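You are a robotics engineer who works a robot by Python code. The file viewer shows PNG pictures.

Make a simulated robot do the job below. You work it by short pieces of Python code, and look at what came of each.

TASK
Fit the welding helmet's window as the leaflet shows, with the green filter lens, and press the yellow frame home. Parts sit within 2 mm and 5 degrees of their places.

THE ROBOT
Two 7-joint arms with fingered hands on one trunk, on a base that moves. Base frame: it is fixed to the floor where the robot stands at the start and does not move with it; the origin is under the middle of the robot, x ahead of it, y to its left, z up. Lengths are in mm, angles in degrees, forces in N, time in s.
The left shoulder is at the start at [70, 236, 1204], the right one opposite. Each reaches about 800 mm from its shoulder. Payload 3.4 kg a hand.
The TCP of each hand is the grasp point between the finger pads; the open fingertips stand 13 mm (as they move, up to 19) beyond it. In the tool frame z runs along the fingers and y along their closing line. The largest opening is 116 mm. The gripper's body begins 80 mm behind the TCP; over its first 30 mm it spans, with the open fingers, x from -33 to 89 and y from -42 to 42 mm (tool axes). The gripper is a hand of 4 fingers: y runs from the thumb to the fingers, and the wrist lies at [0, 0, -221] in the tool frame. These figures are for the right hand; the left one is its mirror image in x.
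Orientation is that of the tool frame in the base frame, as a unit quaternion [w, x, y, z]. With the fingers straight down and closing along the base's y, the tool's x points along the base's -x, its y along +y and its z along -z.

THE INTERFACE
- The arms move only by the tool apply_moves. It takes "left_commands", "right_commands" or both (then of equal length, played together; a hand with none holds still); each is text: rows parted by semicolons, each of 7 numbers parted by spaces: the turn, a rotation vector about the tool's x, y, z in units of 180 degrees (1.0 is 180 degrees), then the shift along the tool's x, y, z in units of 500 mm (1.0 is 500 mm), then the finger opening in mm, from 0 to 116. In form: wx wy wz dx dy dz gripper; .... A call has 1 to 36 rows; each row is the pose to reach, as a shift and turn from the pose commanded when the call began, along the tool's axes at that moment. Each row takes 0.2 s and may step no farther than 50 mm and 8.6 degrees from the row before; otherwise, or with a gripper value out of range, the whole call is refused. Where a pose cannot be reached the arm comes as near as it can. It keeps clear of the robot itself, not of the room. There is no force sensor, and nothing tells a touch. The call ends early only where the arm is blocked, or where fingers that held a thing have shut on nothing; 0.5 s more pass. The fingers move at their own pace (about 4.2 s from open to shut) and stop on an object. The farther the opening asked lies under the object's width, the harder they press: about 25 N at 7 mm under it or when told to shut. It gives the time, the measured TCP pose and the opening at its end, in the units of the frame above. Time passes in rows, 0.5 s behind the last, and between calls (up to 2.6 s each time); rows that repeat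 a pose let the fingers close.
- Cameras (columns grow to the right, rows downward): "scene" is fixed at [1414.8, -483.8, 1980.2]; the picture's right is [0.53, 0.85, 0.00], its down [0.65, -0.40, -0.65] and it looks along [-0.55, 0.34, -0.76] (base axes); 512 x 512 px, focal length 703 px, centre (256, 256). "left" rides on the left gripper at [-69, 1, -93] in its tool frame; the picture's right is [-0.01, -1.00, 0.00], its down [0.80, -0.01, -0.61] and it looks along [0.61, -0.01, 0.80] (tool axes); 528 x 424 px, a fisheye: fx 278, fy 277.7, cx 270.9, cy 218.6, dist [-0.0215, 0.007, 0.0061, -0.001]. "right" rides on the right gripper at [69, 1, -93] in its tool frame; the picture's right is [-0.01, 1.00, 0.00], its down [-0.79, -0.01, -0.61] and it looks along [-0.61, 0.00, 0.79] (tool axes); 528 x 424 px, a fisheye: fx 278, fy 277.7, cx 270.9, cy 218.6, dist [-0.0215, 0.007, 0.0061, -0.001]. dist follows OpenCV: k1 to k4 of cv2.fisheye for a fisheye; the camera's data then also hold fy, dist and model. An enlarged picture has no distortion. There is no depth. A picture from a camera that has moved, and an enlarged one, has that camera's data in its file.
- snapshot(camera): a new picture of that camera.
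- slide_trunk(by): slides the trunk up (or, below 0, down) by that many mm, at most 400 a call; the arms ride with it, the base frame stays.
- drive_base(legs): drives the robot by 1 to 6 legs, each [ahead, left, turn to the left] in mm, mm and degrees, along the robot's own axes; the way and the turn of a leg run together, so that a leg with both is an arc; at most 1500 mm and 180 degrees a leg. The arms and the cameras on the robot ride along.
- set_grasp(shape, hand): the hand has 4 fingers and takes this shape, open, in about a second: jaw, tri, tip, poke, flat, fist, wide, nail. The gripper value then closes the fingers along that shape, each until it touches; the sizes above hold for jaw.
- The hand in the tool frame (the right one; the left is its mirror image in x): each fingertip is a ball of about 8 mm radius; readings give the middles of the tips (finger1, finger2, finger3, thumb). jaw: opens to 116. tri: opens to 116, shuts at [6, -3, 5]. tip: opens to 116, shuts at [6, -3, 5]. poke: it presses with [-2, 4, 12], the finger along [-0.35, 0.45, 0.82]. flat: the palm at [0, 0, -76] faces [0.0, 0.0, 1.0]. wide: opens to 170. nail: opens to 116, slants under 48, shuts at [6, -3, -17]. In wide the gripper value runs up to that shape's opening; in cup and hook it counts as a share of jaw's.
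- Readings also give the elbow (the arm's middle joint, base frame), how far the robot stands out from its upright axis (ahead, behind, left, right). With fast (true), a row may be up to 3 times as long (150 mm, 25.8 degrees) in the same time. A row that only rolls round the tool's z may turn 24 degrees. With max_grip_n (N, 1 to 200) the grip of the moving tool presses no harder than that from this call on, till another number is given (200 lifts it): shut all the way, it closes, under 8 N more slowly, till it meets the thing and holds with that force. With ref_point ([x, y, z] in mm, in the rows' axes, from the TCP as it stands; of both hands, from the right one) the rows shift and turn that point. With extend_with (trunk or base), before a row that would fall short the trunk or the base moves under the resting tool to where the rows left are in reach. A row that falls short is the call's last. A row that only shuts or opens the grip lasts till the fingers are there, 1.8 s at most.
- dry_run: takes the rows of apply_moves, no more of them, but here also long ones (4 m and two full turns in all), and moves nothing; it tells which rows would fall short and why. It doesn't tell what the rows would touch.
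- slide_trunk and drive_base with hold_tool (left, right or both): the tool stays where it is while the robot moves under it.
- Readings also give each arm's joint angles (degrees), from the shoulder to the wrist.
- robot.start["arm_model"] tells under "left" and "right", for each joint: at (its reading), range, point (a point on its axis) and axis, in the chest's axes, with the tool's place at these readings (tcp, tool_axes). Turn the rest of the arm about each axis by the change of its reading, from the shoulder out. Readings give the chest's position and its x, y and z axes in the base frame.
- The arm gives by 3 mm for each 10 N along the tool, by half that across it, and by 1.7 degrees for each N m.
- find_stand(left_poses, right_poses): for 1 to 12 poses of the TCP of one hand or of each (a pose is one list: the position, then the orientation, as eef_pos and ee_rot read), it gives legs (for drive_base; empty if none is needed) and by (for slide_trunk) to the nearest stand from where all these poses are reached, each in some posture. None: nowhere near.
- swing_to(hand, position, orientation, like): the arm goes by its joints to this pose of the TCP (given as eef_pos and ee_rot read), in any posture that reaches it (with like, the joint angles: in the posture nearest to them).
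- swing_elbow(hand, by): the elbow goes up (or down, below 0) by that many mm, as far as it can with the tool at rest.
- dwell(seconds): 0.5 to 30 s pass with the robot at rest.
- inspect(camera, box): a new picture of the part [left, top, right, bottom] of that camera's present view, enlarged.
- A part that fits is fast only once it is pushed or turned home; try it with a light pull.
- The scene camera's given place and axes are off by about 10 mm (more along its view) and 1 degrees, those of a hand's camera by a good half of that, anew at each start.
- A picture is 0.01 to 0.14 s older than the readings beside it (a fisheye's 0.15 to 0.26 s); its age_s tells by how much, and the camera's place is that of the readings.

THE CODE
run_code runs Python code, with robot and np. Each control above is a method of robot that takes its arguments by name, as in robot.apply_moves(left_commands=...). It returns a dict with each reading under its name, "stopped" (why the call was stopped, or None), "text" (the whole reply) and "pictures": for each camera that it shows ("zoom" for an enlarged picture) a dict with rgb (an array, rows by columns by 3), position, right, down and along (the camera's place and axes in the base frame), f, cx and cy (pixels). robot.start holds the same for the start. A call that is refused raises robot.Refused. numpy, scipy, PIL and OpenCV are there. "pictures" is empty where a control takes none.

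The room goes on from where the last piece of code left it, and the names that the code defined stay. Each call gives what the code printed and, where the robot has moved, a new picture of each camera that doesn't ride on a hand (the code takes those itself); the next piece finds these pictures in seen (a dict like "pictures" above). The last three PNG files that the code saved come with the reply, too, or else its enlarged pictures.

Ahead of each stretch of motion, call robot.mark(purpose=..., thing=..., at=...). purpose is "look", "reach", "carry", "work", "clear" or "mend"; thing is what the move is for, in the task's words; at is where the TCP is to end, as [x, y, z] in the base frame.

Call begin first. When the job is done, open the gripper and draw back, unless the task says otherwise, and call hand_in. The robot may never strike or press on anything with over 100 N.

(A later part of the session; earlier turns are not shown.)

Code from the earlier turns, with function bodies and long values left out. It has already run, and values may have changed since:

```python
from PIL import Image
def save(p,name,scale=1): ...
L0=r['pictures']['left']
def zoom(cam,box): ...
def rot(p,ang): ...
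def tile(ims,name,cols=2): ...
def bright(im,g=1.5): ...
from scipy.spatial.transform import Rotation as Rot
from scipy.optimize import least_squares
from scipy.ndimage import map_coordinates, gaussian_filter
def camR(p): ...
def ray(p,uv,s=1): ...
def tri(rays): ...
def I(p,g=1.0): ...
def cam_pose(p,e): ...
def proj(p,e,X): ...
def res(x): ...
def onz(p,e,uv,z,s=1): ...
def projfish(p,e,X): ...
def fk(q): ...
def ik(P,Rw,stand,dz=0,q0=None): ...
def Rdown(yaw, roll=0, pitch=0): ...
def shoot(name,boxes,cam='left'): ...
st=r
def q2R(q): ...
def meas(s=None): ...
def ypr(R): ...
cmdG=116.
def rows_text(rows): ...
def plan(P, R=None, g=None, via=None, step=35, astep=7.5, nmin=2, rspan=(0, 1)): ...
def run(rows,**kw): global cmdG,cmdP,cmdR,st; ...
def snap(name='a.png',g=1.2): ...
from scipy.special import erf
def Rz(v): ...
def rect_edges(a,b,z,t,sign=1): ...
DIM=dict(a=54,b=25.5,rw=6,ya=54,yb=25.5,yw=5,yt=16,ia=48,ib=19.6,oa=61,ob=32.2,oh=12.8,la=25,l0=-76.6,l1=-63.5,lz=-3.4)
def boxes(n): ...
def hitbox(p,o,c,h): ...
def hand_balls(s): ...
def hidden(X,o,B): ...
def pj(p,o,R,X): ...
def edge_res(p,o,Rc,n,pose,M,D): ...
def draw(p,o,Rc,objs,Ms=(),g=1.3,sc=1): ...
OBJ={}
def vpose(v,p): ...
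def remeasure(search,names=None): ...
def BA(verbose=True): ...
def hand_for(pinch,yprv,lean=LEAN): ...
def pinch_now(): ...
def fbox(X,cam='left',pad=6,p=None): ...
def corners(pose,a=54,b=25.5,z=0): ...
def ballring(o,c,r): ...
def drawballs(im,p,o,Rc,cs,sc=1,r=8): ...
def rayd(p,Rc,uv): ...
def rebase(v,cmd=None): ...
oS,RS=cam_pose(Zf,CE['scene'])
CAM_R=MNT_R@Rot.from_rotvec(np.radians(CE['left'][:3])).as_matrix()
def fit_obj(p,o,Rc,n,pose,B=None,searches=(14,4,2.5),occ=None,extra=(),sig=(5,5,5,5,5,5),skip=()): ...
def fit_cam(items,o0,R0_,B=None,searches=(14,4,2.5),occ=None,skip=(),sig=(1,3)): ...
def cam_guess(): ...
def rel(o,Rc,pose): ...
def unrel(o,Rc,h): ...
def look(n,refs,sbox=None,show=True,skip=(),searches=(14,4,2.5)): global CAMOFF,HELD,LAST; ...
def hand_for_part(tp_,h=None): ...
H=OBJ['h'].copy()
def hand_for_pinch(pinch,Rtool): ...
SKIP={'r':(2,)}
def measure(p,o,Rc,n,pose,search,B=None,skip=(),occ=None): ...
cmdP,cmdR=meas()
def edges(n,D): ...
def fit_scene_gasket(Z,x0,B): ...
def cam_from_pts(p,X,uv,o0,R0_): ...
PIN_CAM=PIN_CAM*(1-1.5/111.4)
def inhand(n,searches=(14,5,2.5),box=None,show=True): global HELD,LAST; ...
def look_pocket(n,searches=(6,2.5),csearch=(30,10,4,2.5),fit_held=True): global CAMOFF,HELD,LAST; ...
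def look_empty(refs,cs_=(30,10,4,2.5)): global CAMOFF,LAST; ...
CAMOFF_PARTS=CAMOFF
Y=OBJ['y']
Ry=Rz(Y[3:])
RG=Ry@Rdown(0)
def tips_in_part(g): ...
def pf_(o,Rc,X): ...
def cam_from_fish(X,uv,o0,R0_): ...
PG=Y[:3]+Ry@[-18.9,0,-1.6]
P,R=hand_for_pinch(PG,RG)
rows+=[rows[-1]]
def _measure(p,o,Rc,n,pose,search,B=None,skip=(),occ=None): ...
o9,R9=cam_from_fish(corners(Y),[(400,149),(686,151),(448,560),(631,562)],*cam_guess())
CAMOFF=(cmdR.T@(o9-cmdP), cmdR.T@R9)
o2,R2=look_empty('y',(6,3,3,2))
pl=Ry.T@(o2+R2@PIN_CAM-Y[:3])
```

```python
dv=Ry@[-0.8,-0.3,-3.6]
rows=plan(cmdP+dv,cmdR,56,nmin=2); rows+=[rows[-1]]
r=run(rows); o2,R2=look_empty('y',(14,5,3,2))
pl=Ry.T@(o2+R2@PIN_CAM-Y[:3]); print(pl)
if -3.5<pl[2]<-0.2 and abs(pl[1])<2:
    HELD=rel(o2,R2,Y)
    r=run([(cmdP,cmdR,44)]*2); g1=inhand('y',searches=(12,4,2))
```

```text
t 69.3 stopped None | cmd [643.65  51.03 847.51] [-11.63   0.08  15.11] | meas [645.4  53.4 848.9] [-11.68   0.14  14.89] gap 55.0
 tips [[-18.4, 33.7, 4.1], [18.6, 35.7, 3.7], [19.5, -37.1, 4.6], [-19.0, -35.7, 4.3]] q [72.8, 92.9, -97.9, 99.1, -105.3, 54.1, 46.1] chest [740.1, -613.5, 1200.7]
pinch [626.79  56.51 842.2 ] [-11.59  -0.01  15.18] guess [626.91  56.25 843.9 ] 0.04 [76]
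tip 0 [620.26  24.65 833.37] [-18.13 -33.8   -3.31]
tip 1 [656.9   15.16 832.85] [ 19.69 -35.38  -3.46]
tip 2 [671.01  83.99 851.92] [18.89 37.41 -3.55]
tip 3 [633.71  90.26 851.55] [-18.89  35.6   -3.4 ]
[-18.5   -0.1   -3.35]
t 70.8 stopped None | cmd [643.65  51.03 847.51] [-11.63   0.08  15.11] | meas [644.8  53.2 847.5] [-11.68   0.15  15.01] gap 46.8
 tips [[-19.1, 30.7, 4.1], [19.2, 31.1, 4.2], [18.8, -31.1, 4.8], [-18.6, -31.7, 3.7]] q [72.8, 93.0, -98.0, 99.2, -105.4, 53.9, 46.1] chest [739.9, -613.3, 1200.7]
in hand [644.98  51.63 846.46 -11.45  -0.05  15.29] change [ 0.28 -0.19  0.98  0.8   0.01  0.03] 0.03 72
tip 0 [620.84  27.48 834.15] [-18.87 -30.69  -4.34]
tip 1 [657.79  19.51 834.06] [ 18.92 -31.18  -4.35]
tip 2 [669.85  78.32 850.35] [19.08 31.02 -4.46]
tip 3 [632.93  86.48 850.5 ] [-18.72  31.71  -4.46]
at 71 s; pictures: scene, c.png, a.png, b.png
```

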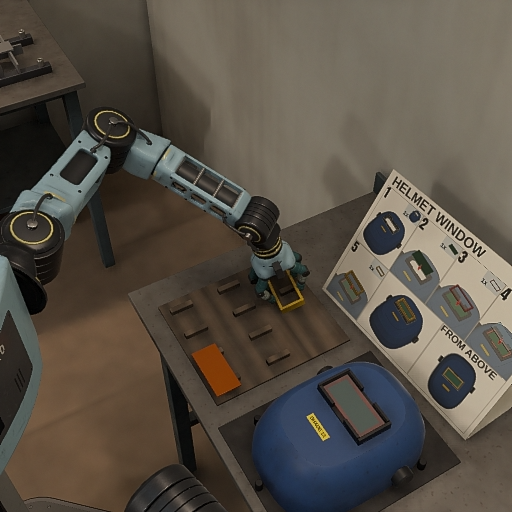

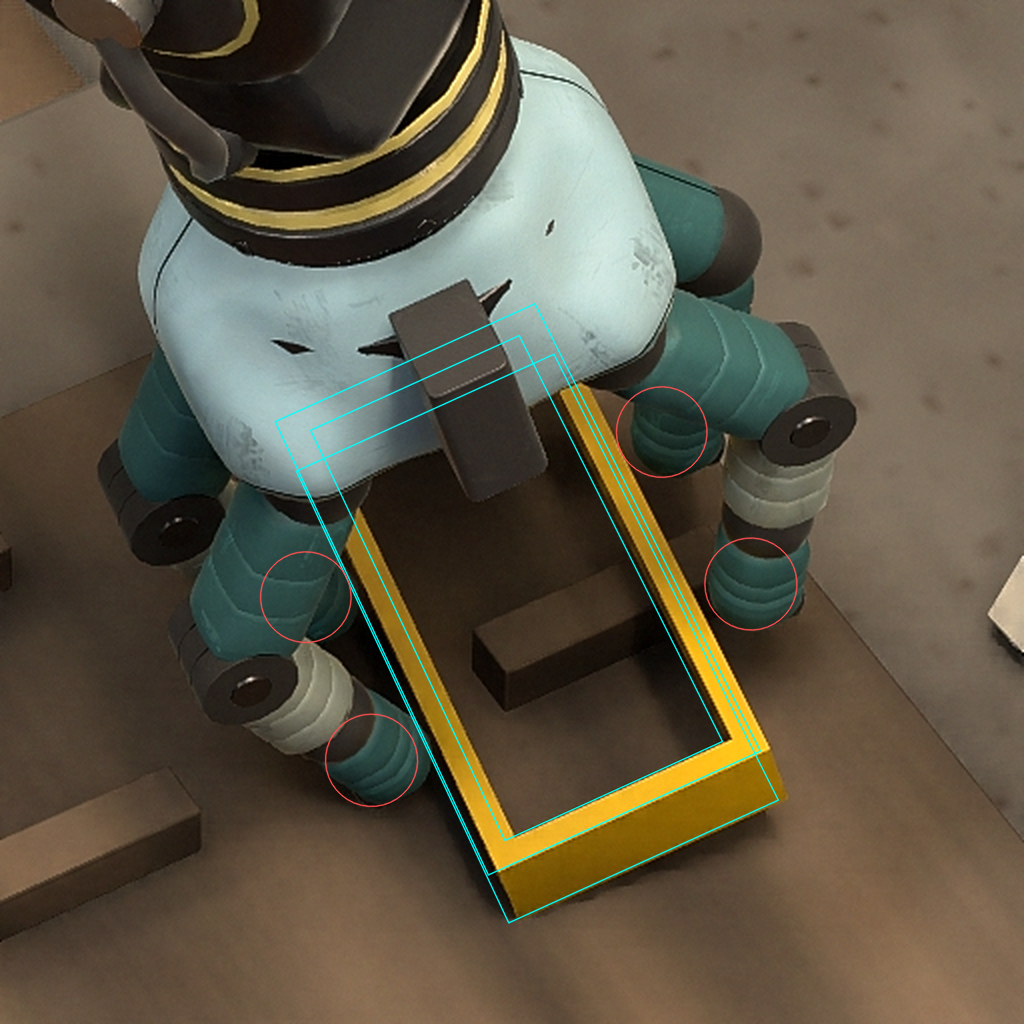

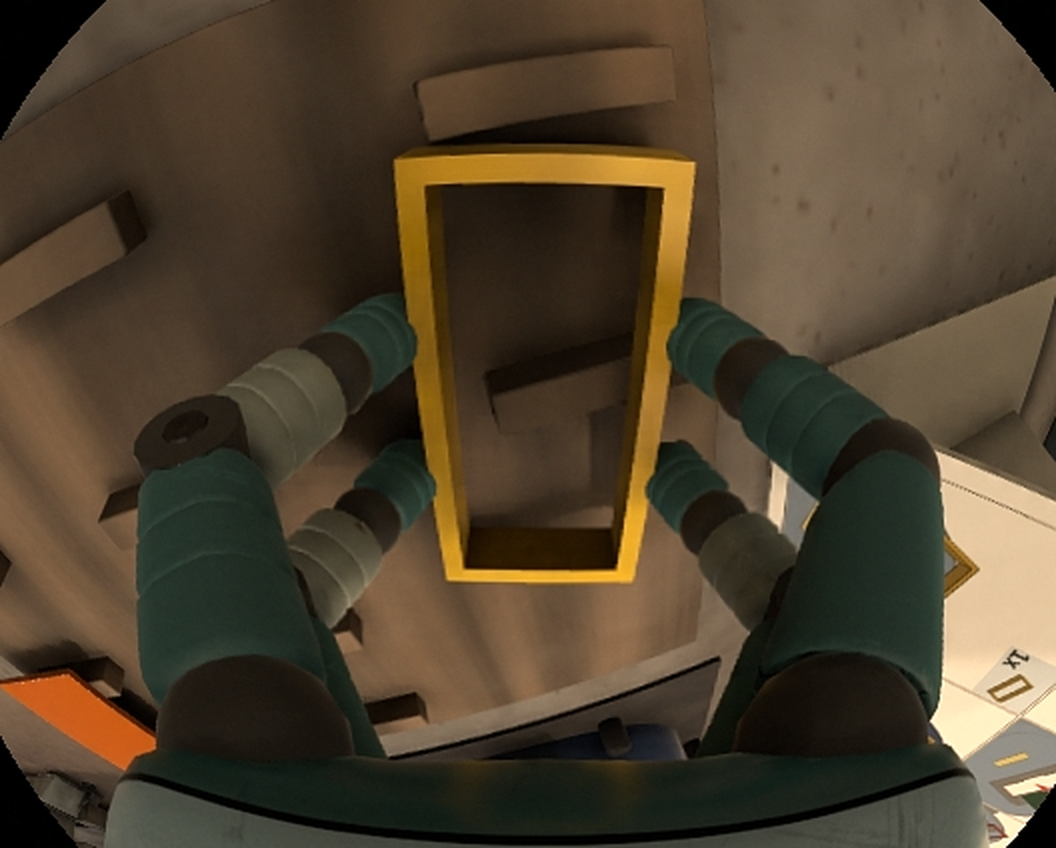

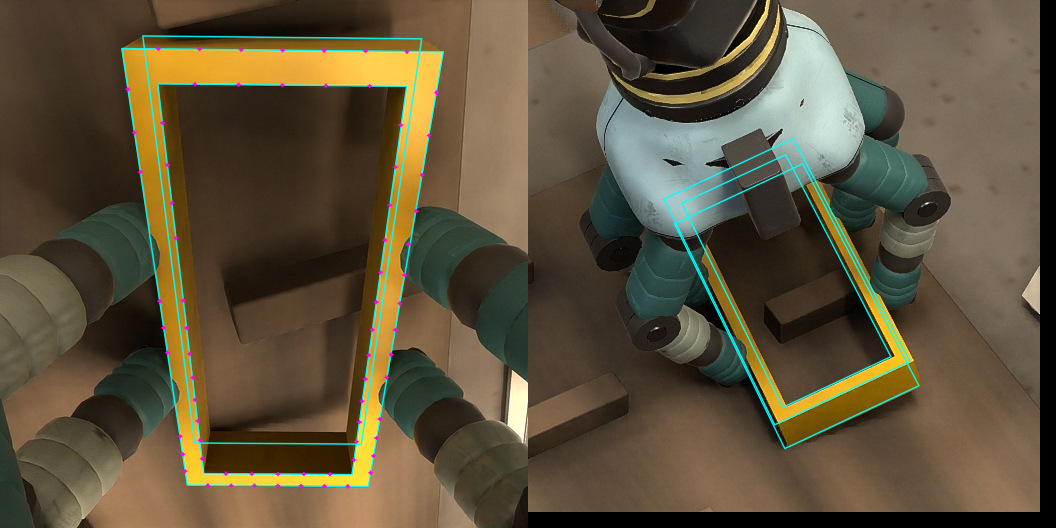

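```python
P,R=hand_for_part(H+[0,0,38,0,0,0]); print(P,ypr(R))
robot.mark(purpose='carry',thing='yellow frame',at=[float(v) for v in P-[0,0,13]])
rows=plan(P,R,via=[cmdP+[0,0,110],cmdP+[60,-30,190],P+[-90,10,45]],step=36,rspan=(.06,1))
rows=[(cmdP+[0,0,4],cmdR,cmdG)]+rows+[rows[-1]]
print(len(rows)); print(np.array([r_[0] for r_ in rows]).round(0).T)
dr=robot.dry_run(left_commands=rows_text(rows)); print(dr['text'])
if 'every row is in reach' in dr['text']:
    r=run(rows); g2,g3=look_pocket('y',searches=(8,2.5))
```

```text
[985.79 -32.54 974.96] [-2.07  0.07 -0.18]
17
[[ 644.  644.  646.  655.  671.  695.  723.  754.  787.  821.  854.  888.  921.  954.  975.  986.  986.]
 [  51.   51.   50.   46.   40.   33.   24.   15.    7.   -2.   -9.  -16.  -23.  -28.  -31.  -33.  -33.]
 [ 852.  859.  882.  915.  945.  969.  987.  998. 1005. 1008. 1007. 1004.  997.  988.  980.  975.  975.]]
every row is in reach
left fingertips at the last pose, as now bent (base frame): [[967.0, -61.0, 971.0], [1005.0, -62.0, 971.0], [1007.0, 0.0, 971.0], [969.0, 1.0, 971.0]]
t 75.3 stopped None | cmd [985.79 -32.54 974.96] [-2.07  0.07 -0.18] | meas [986.9 -28.  973.5] [-1.83  0.11 -0.35] gap 47.3
 tips [[-19.1, 30.7, 4.1], [19.2, 31.1, 4.2], [18.8, -31.1, 4.8], [-18.6, -31.7, 3.7]] q [85.5, 34.1, -82.6, 64.6, -95.3, 93.0, 73.0] chest [740.7, -614.1, 1200.6]
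in-hand change [ 0.01  0.06 -0.04 -0.04  0.17  0.04] 0.06 72
pinch [968.46 -28.94 968.14] [-1.42  0.   -0.28] guess [968.2  -31.42 969.31] 0.11 [14]
part - pocket [ 0.27  2.74 36.79  0.54  0.17 -0.14]
both cameras [ 0.27  2.79 36.84  0.56  0.17 -0.3 ] 0.12 44
at 75 s; pictures: scene, a.png, b.png, c.png
```

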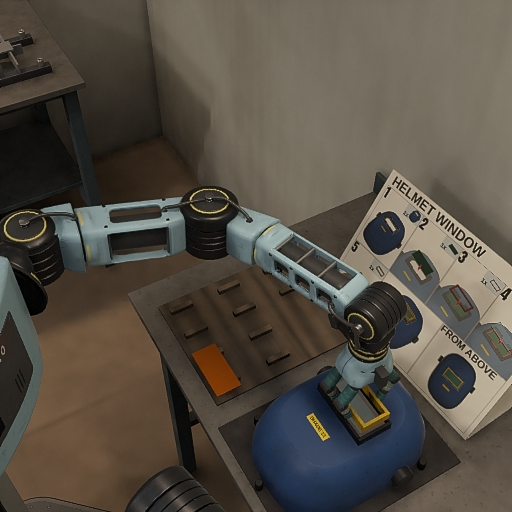

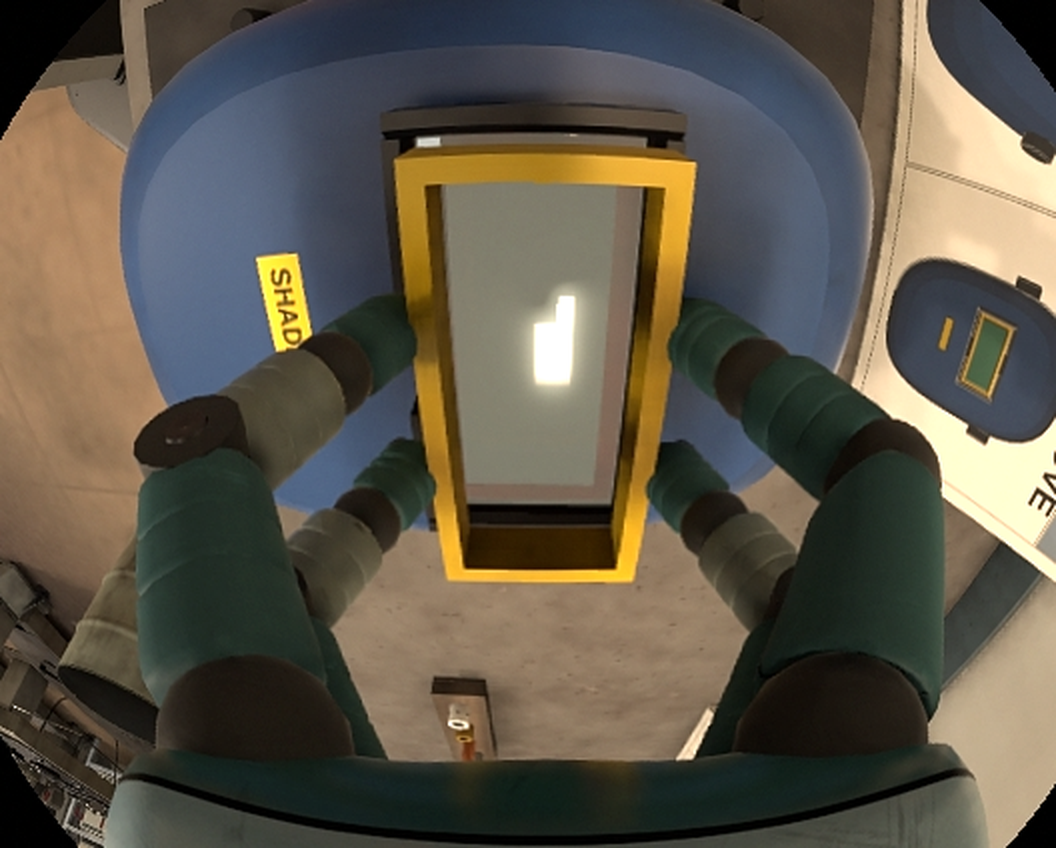

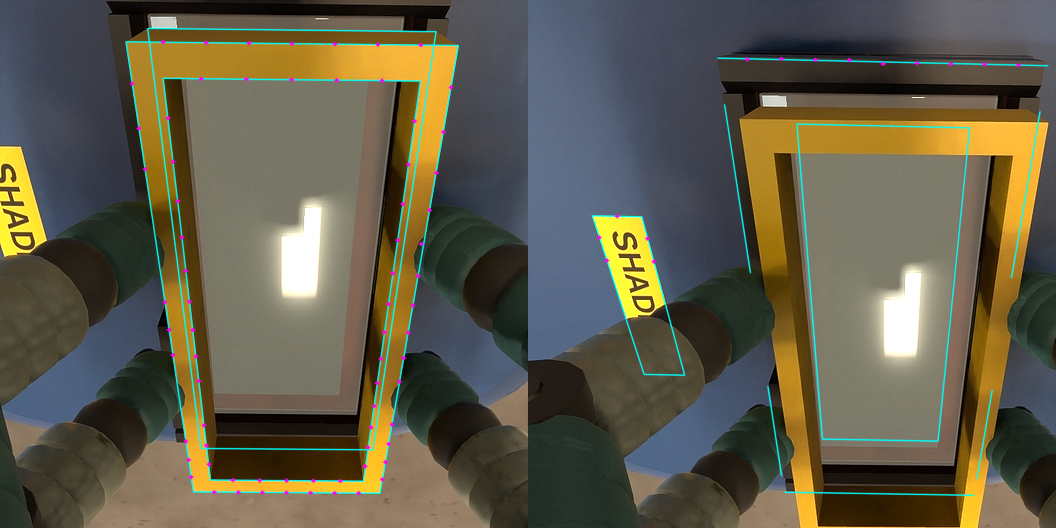

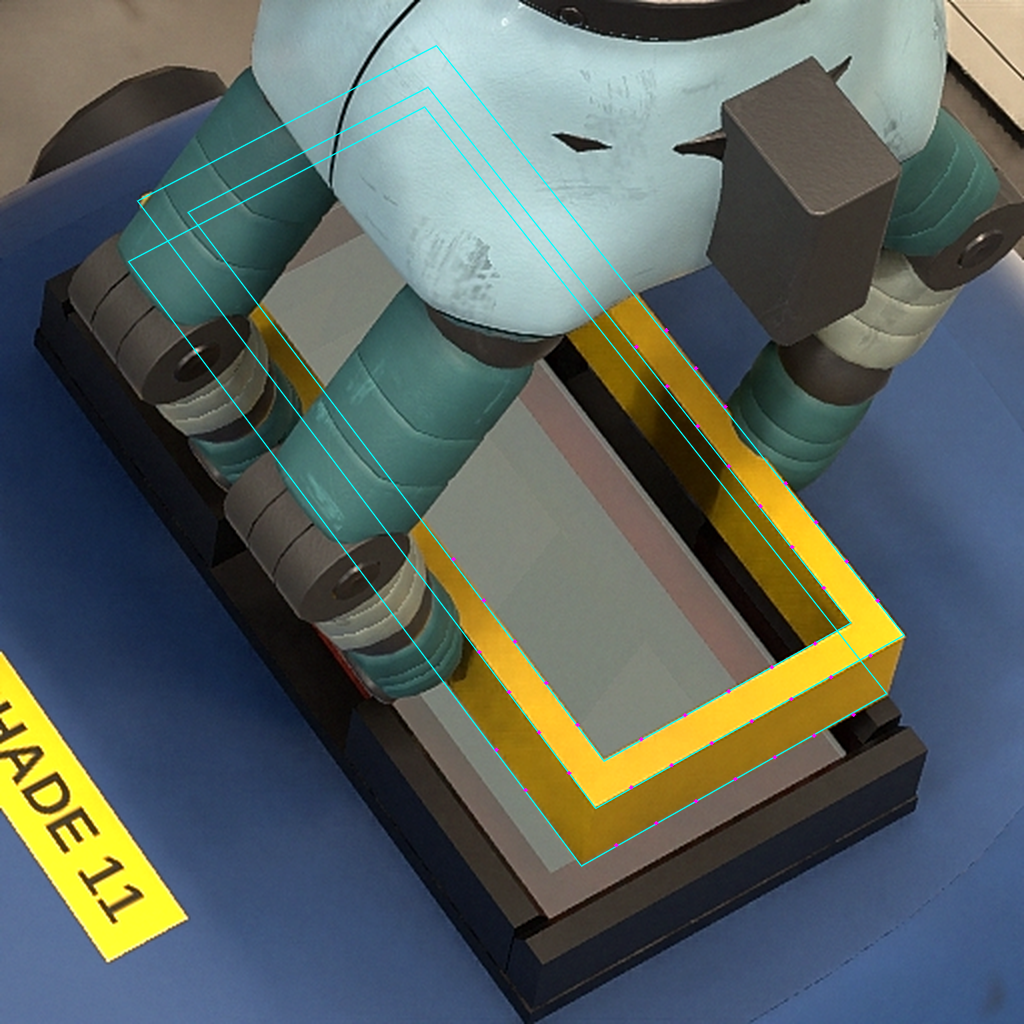

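```python
P,R=hand_for_part(H+[0,0,31,0,0,0])
rows=plan(P,R,via=[np.r_[P[:2],cmdP[2]-2]],step=4); rows+=[rows[-1]]
r=run(rows); g2,g3=look_pocket('y',searches=(6,2.5),csearch=(16,8,4,2.5))
```

```text
t 76.1 stopped None | cmd [985.48 -35.28 969.15] [-2.61 -0.09 -0.04] | meas [986.8 -32.9 968.3] [-2.29  0.22 -0.23] gap 47.3
 tips [[-19.1, 30.7, 4.1], [19.2, 31.1, 4.2], [18.8, -31.1, 4.8], [-18.6, -31.7, 3.7]] q [85.0, 34.5, -82.7, 65.8, -95.4, 92.5, 73.3] chest [740.8, -614.1, 1200.6]
in-hand change [-0.01  0.   -0.01  0.    0.   -0.01] 0.1 72
pinch [966.85 -31.62 962.31] [-1.6  -0.12 -0.32] guess [968.2  -31.49 962.29] 0.28 [13]
part - pocket [-1.36  0.01 30.99  0.37  0.04 -0.18]
both cameras [-1.32  0.01 30.96  0.4   0.04 -0.02] 0.15 42
at 76 s; pictures: scene, a.png, b.png, c.png
```

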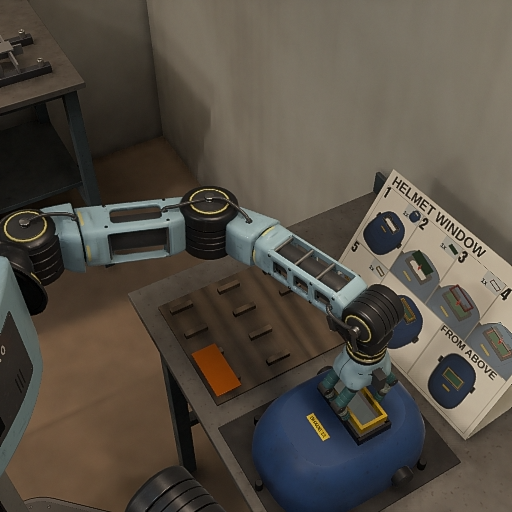

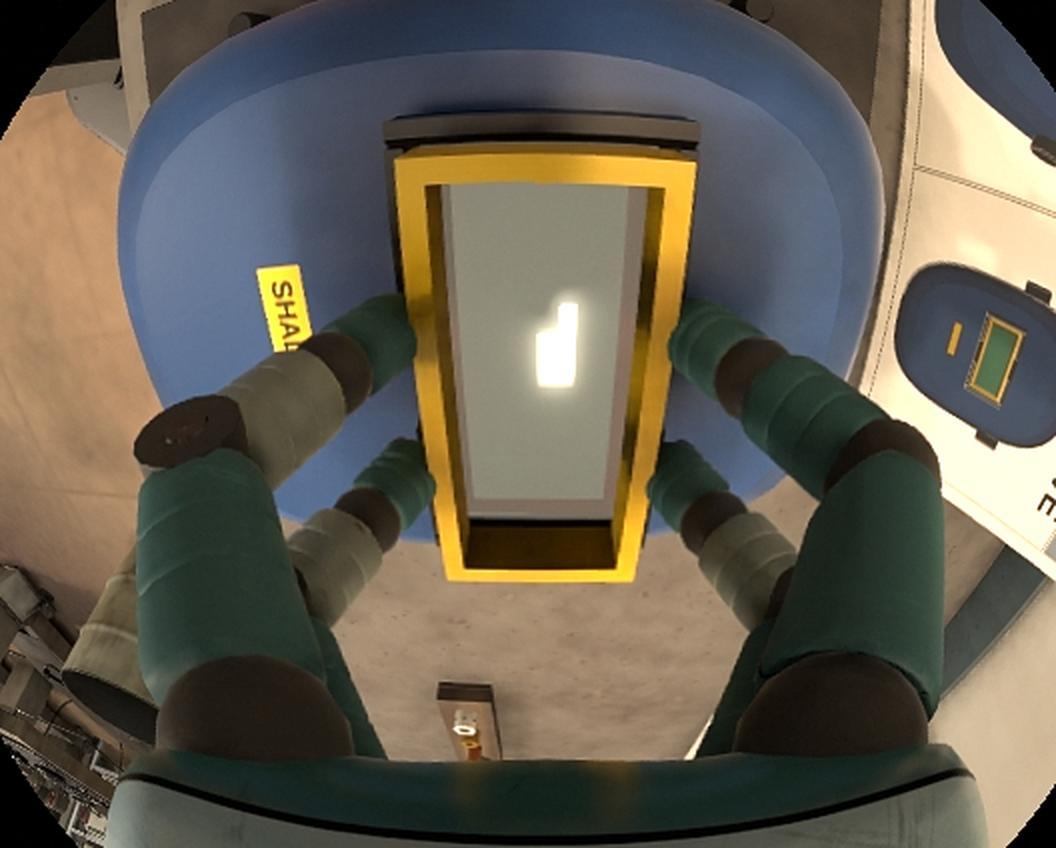

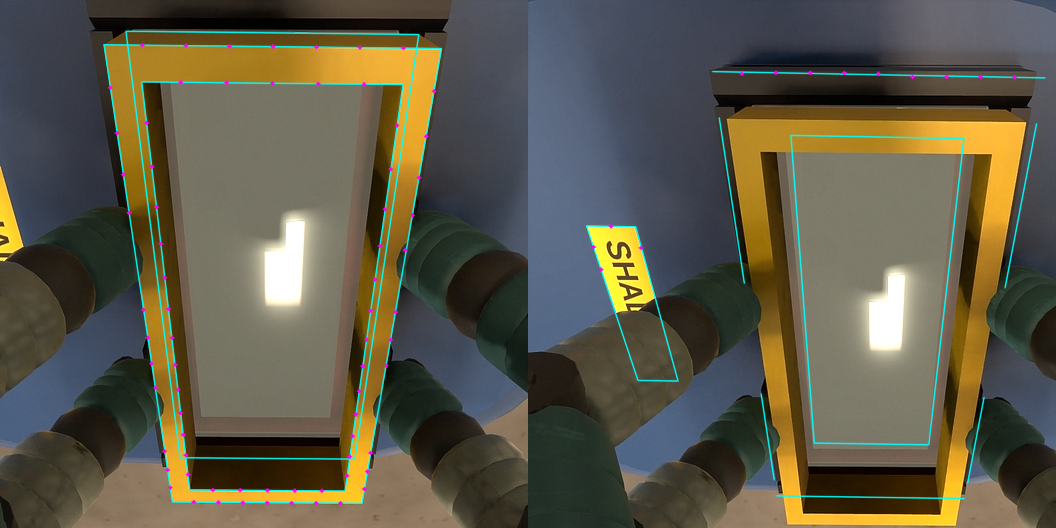

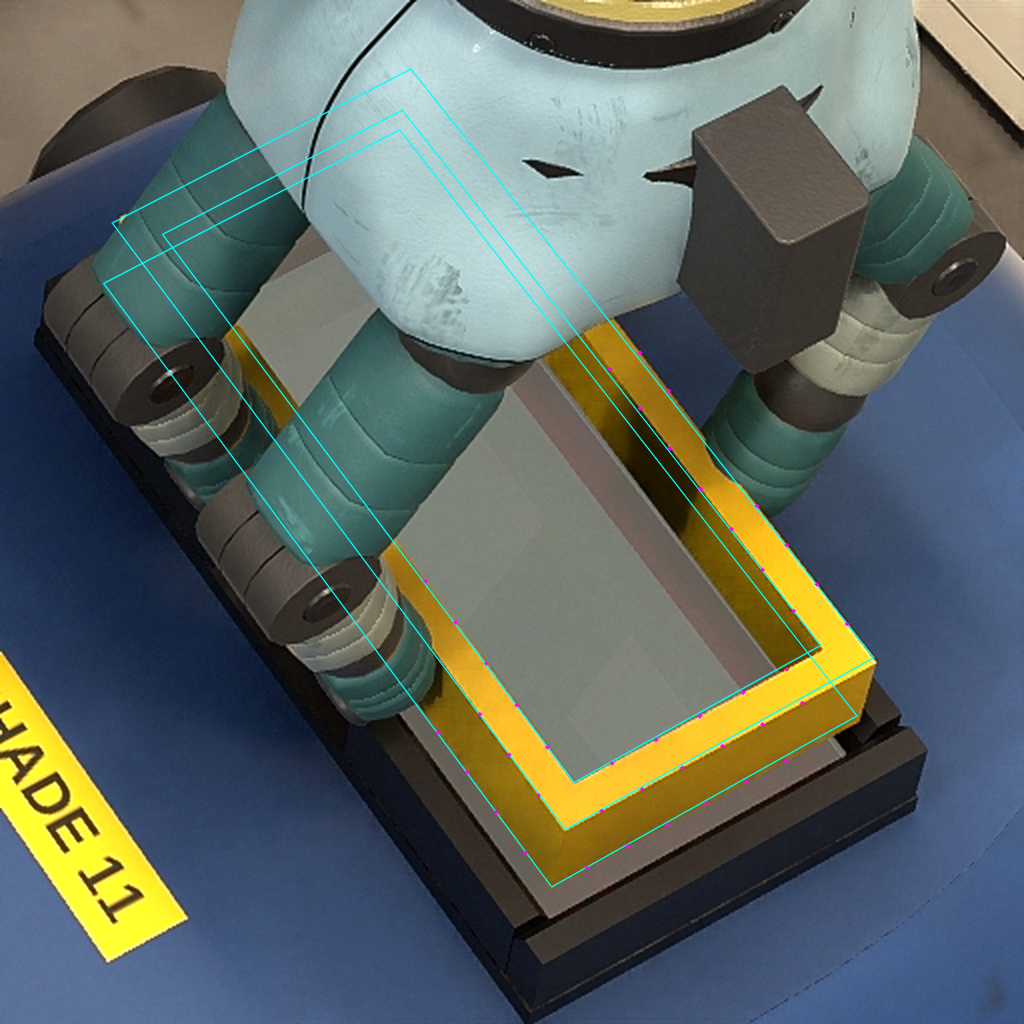

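```python
P,R=hand_for_part(H+[-0.1,0,24.5,0,0,0])
rows=plan(P,R,via=[np.r_[P[:2],cmdP[2]-0.5]],step=2.5); rows+=[rows[-1]]
r=run(rows); g2,g3=look_pocket('y',searches=(8,2.5),csearch=(16,8,4,2.5)); tips_in_part(H)
```

```text
t 77.2 stopped None | cmd [986.72 -35.29 962.65] [-2.98 -0.13  0.14] | meas [986.6 -32.7 962.9] [-2.86 -0.   -0.11] gap 47.3
 tips [[-19.1, 30.7, 4.1], [19.2, 31.1, 4.2], [18.8, -31.1, 4.8], [-18.6, -31.7, 3.7]] q [84.4, 34.5, -82.9, 65.9, -95.9, 91.6, 73.0] chest [740.5, -614.1, 1200.7]
in-hand change [-0.04 -0.02  0.07  0.06 -0.15  0.1 ] 0.06 70
pinch [967.89 -31.04 957.41] [-2.42 -0.32 -0.06] guess [968.12 -31.49 955.8 ] 0.29 [23]
part - pocket [-0.39  0.28 26.23 -0.39 -0.31  0.17]
both cameras [-0.4   0.28 26.24 -0.4  -0.3   0.17] 0.08 19
tip 0 [966.59 -61.71 957.45] [-19.43 -30.32  21.73]
tip 1 [1004.34  -63.71  957.66] [ 18.36 -31.09  21.94]
tip 2 [1006.97   -1.56  957.59] [18.98 31.1  21.87]
tip 3 [969.23   0.64 957.38] [-18.81  32.08  21.66]
at 77 s; pictures: scene, a.png, b.png, c.png
```

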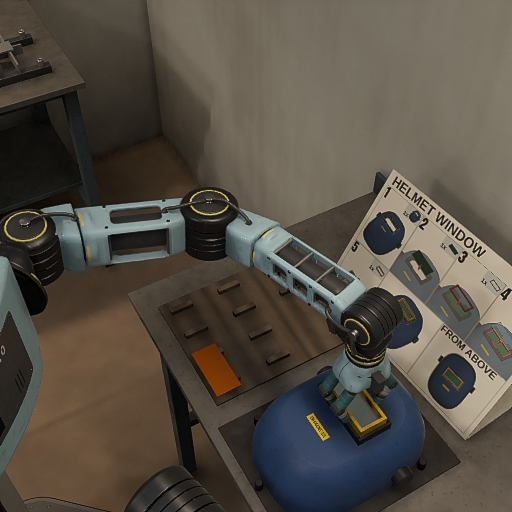

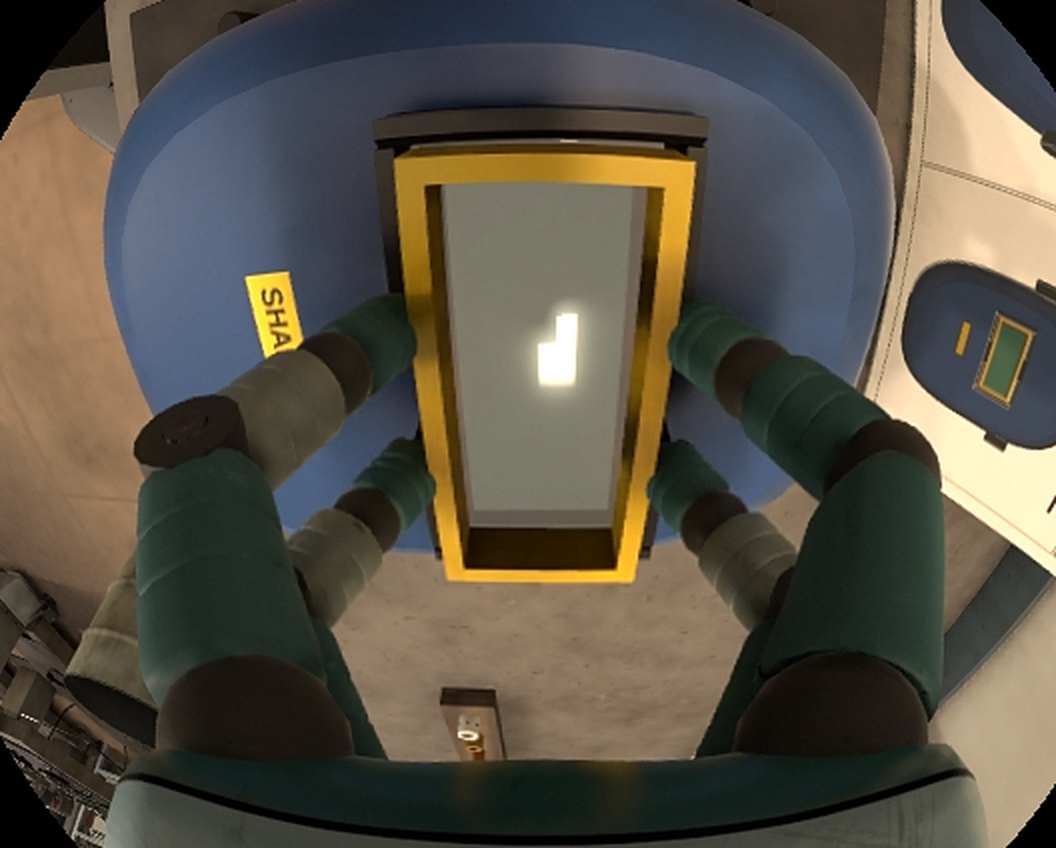

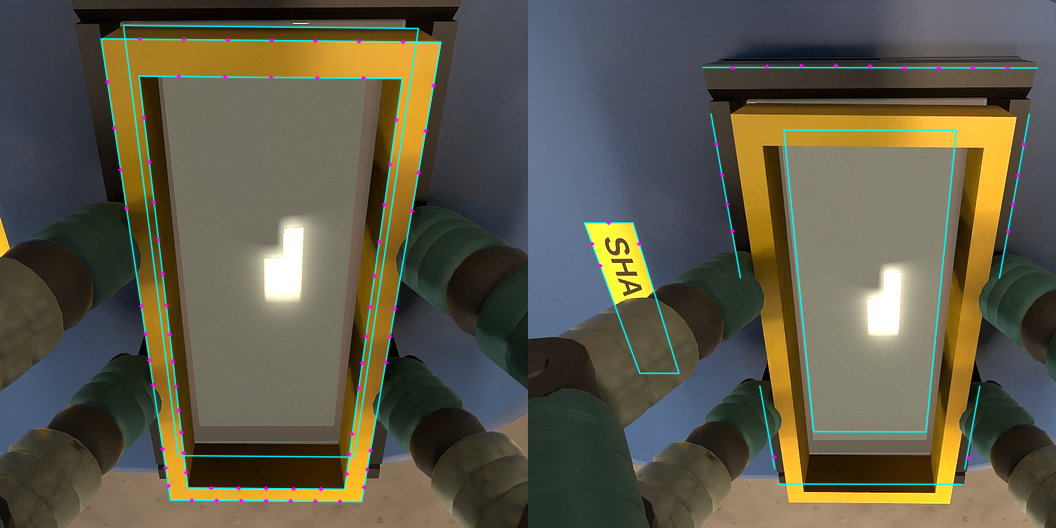

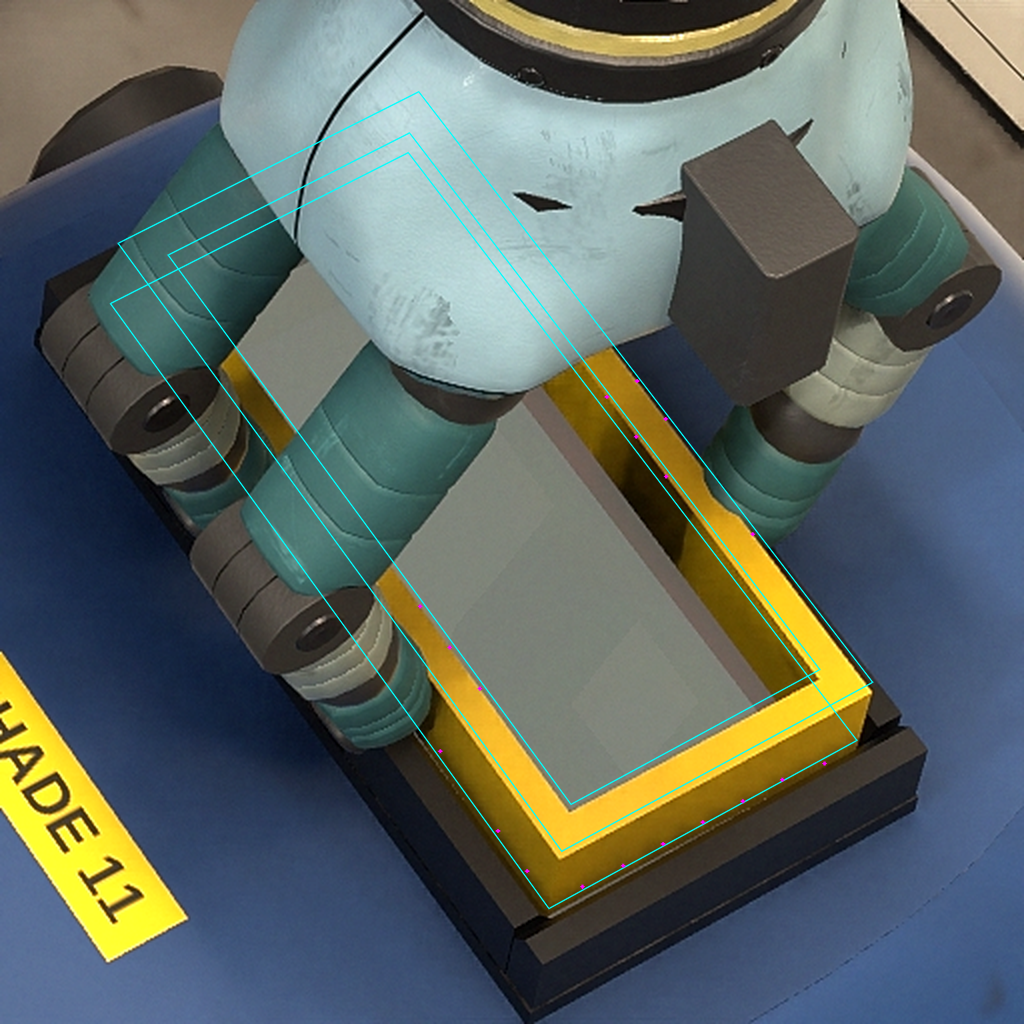

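```python
robot.mark(purpose='work',thing='yellow frame',at=[float(v) for v in cmdP])
P0=cmdP.copy()
rows=[(P0,cmdR,57)]+[(P0+[0,0,z],cmdR,g) for z,g in ((4,57),(11,57),(16,52),(17,29),(17,29),(17,29))]
r=run(rows)
def state_yellow(x0=None,searches=(16,6,2.5),csearch=(20,8,4,2.5)):
    global CAMOFF,LAST,GY
    F=snap(); B=hand_balls(st)*[1,1,1,.92]; o,Rc=cam_guess(); g0=GY if x0 is None else x0
    p1=zoom('left',fbox(np.r_[corners(H,61,33,13),corners(H,61,33,26),corners(H+[0,-70,-3,0,0,0],25,7)],p=F))
    def occ(X,oo,g=g0):
        Ro=Rz(g[3:]); return hitbox(Ro.T@(X-g[:3]),Ro.T@(oo-g[:3]),(0,0,-8),np.array([54.7,26.2,8.5]))
    o2,R2,Ms,e2=fit_cam([(p1,'h')],o,Rc,B,searches=csearch[:2],occ=occ,skip=(0,1,2,3,4,7),sig=(.05,3))
    o2,R2,Ms,e2=fit_cam([(p1,'h')],o2,R2,B,searches=(6,)+csearch[2:],occ=occ,skip=(0,1,2,3),sig=(.2,3))
    Z=zoom('scene',[314,360,400,446])
    g,Mg,e=fit_obj(p1,o2,R2,'y',g0,B,searches=searches)
    # joint refinement: hand camera and frame, from both pictures
    for s_ in (6,2.5):
        Mz=measure(Z,oS,RS,'y',g,s_,B,skip=(8,9,10,11)); Mh=measure(p1,o2,R2,'h',OBJ['h'],2.5,B,skip=(0,1,2,3),occ=occ)
        cp=lambda x:(o2+R2@x[3:6],R2@Rot.from_rotvec(np.radians(x[:3])).as_matrix())
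        f=lambda x: np.r_[edge_res(p1,*cp(x),'h',OBJ['h'],Mh,DIM),edge_res(p1,*cp(x),'y',x[6:],Mg[0],DIM),edge_res(Z,oS,RS,'y',x[6:],Mz,DIM),x[:3]]
        s=least_squares(f,np.r_[np.zeros(6),g],loss='soft_l1',f_scale=.5); g=s.x[6:]; o2,R2=cp(s.x)
    print('frame - pocket',g-H,'res',np.median(abs(s.fun)).round(2),len(Mh),len(Mg[0]),len(Mz),'corner heights',corners(g)[:,2]-H[2])
    print('pinch',o2+R2@PIN_CAM,ypr(R2@CAM_R.T),'guess',o+Rc@PIN_CAM)
    CAMOFF=(cmdR.T@(o2-cmdP), cmdR.T@R2); LAST=dict(o=o2,R=R2,pics=[p1],Z=Z,B=B); GY=g; tips_in_part(g)
    draw(p1,o2,R2,[('h',OBJ['h']),('y',g)],[Mh,Mg[0]],1.3,2).save('b.png'); draw(Z,oS,RS,[('y',g)],[Mz],1.9,2).save('c.png'); return g
g=state_yellow(H+[0,0,24,0,0,0])
```

```text
t 80.4 stopped None | cmd [986.72 -35.29 979.65] [-2.98 -0.13  0.14] | meas [986.8 -32.5 979.7] [-2.98  0.11 -0.12] gap 28.6
 tips [[-18.9, 21.9, 4.0], [20.0, 22.1, 4.9], [19.1, -22.1, 5.2], [-18.9, -22.7, 5.2]] q [85.8, 34.6, -82.4, 66.2, -95.3, 93.4, 73.1] chest [740.7, -614.2, 1200.6]
frame - pocket [-0.99  0.72 27.34 -0.39  8.14 -0.62] res 0.39 23 31 25 corner heights [35.26 34.71 19.97 19.42]
pinch [967.8  -31.16 980.83] [-2.1   0.73  2.42] guess [967.89 -31.04 974.41]
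tip 0 [966.98 -53.03 979.9 ] [-20.35 -22.6   13.86]
tip 1 [1004.75  -54.62  979.41] [ 17.13 -22.76  18.73]
tip 2 [1006.39  -10.49  981.28] [16.78 21.38 21.04]
tip 3 [968.64  -8.5  981.78] [-20.71  21.94  16.2 ]
at 80 s; pictures: scene, a.png, b.png, c.png
```

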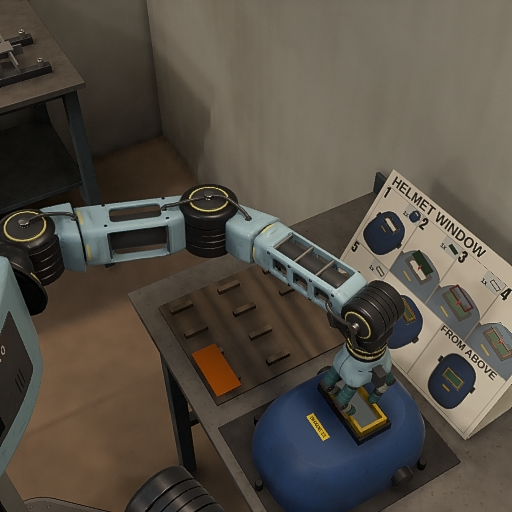

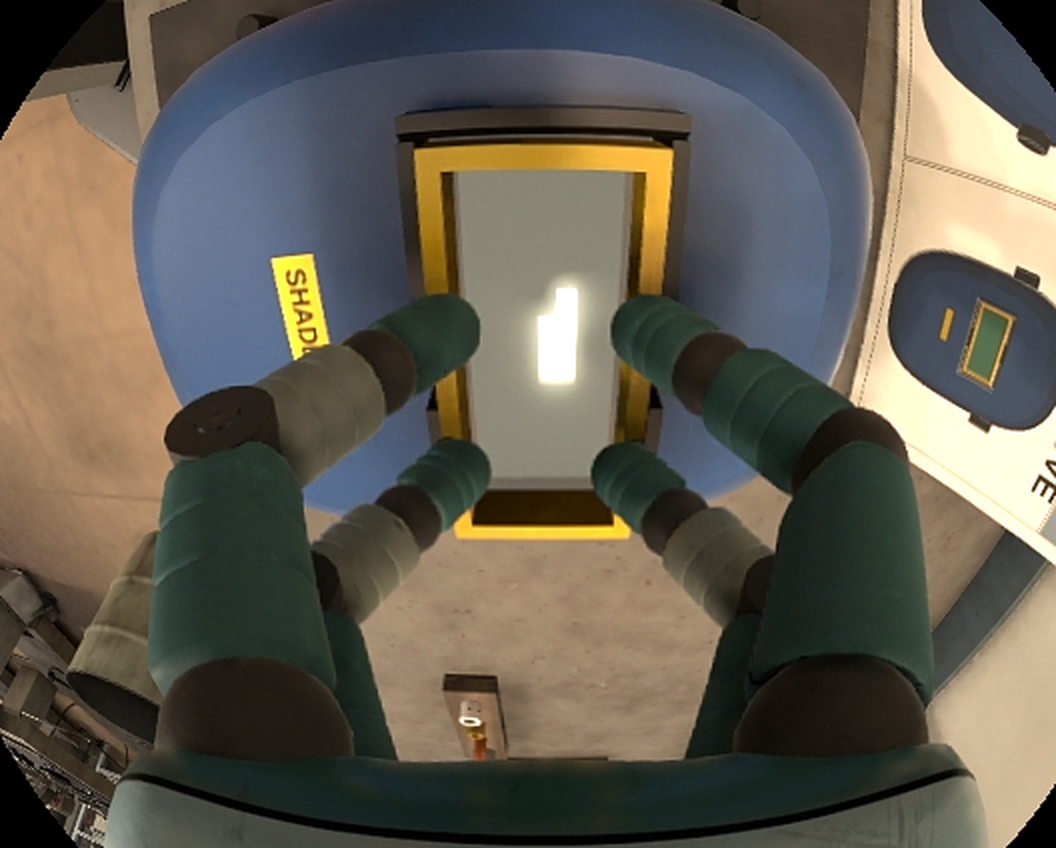

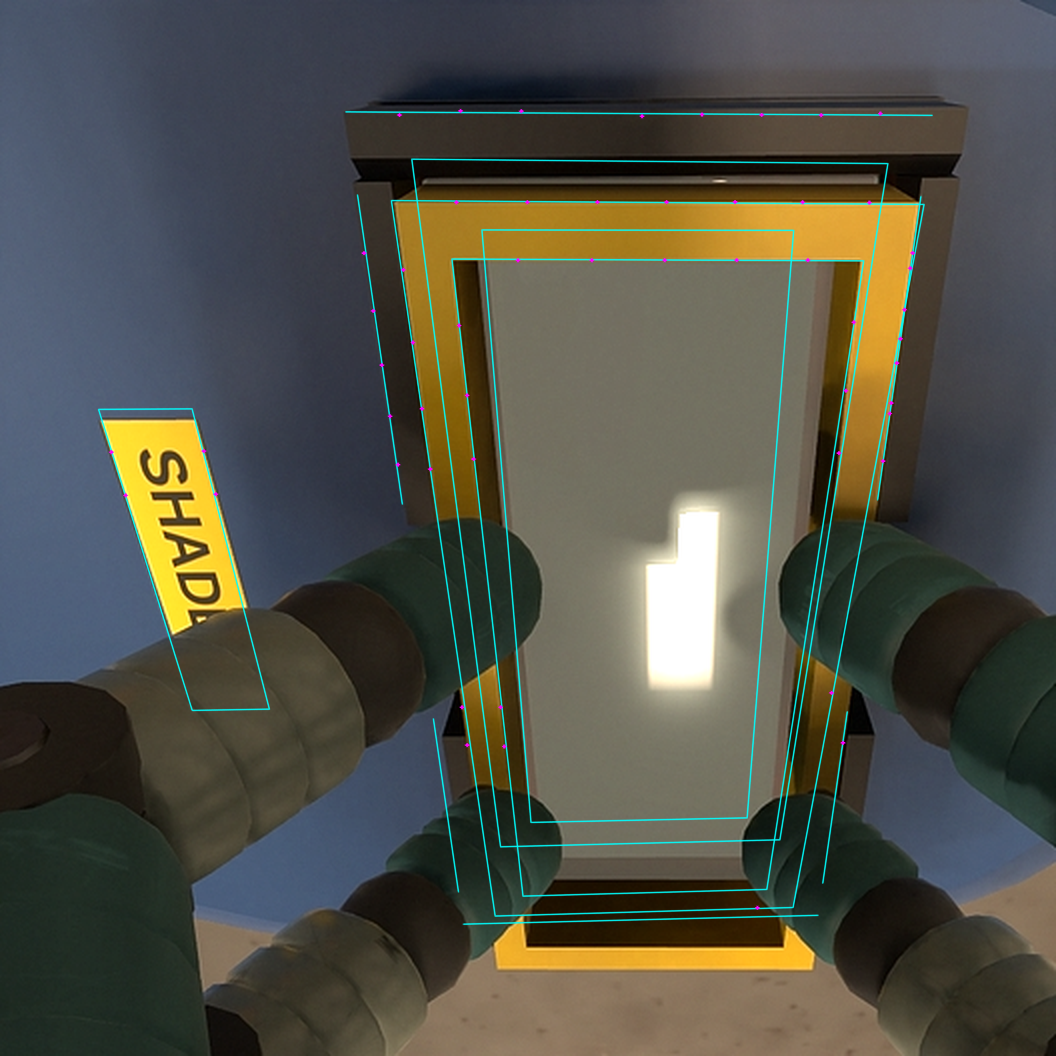

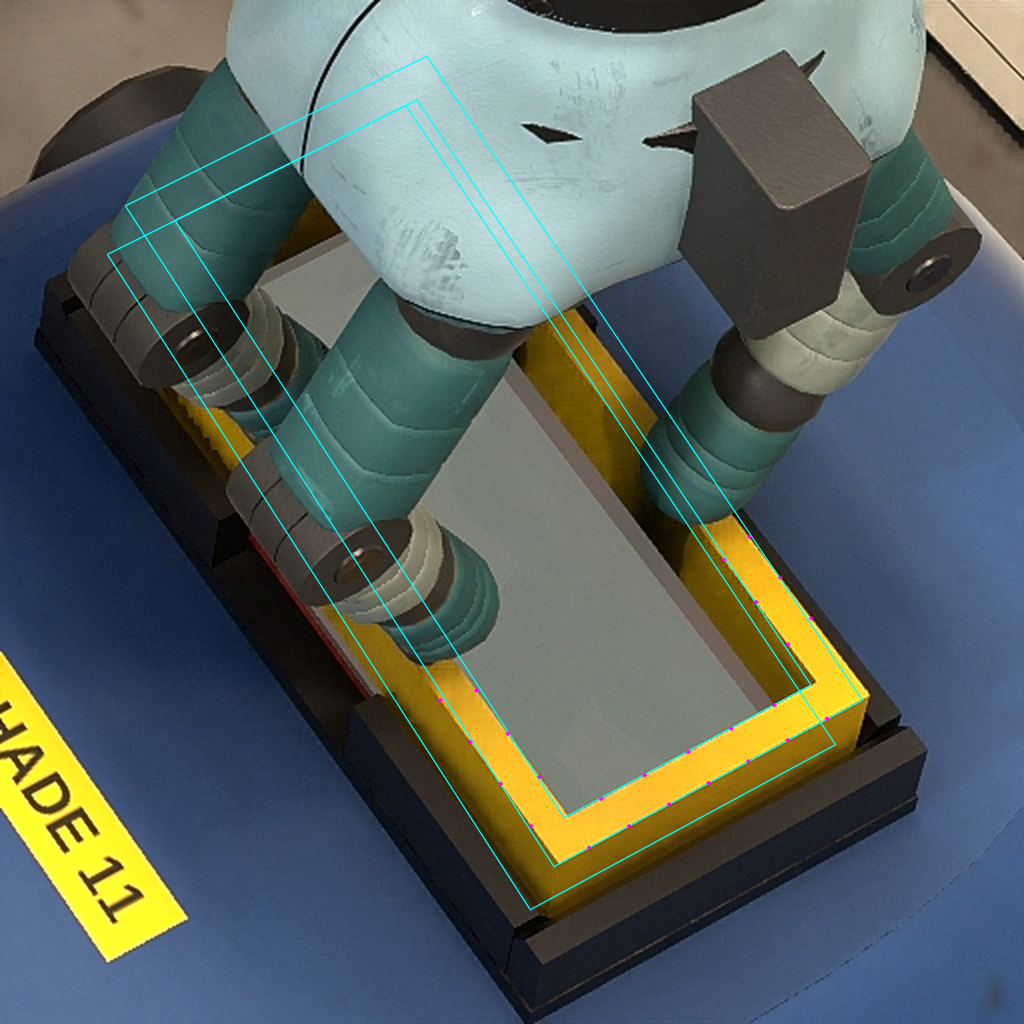

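```python
p1=LAST['pics'][0]
Rh=Rz(H[3:]); lab=H[:3]+np.array([[-25,-76.5,-3.8],[-25,-63.5,-3.8]])@Rh.T
Rc=Rdown(-2.8,0,0)@CAM_R; o=np.array([968,-31.5,973])-Rc@PIN_CAM
def f(x):
    oo=o+Rc@x[3:6]; RR=Rc@Rot.from_rotvec(np.radians(x[:3])).as_matrix()
    return np.r_[(pj(p1,oo,RR,np.r_[corners(H,60.8,32.3,13)[:2],lab,corners(x[6:])])*2-[(345,113),(968,106),(103,421),(196,419),(394,203),(920,202),(497,968),(814,970)]).ravel(),(pj(LAST['Z'],oS,RS,corners(x[6:])[2:])*2-[(558,864),(869,696)]).ravel(),x[:3]*3]
s=least_squares(f,np.r_[np.zeros(6),H+[0,0,24,0,0,0]]); print(s.x[:6],s.x[6:]-H,s.fun)
o9=o+Rc@s.x[3:6]; R9=Rc@Rot.from_rotvec(np.radians(s.x[:3])).as_matrix(); CAMOFF=(cmdR.T@(o9-cmdP), cmdR.T@R9)
g=state_yellow(s.x[6:],(4,2.5),(3,3,3,2))
ZRy2=zoom('right',fbox(np.r_[corners(H,61,33,0),corners(H,61,33,24)],'right',pad=3)); I(ZRy2,1.8).resize((1056,1056),Image.LANCZOS).save('a.png')
```

```text
[ 0.49  0.13  0.25 -0.82  1.45  0.07] [ 0.25 -0.48 25.37 -0.41  0.68  0.46] [-1.28 -1.37  0.75  0.    0.25  0.27  1.24  1.44  0.12 -0.46 -0.09  0.77  0.82  0.44 -1.78 -0.84  0.46  0.26 -0.06 -1.24  1.46  0.39  0.74]
frame - pocket [-0.09 -0.19 24.22 -0.15  0.46  0.05] res 0.12 27 45 30 corner heights [24.63 24.67 23.76 23.8 ]
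pinch [967.98 -31.68 972.47] [-2.62  0.53 -0.18] guess [968.34 -32.   973.41]
tip 0 [966.98 -53.56 972.54] [-19.27 -22.01  12.47]
tip 1 [1004.73  -55.49  972.19] [ 18.53 -22.61  12.43]
tip 2 [1006.75  -11.33  972.05] [19.   21.59 12.26]
tip 3 [969.02  -9.   972.4 ] [-18.79  22.59  12.3 ]
at 80 s; pictures: b.png, c.png, a.png
```

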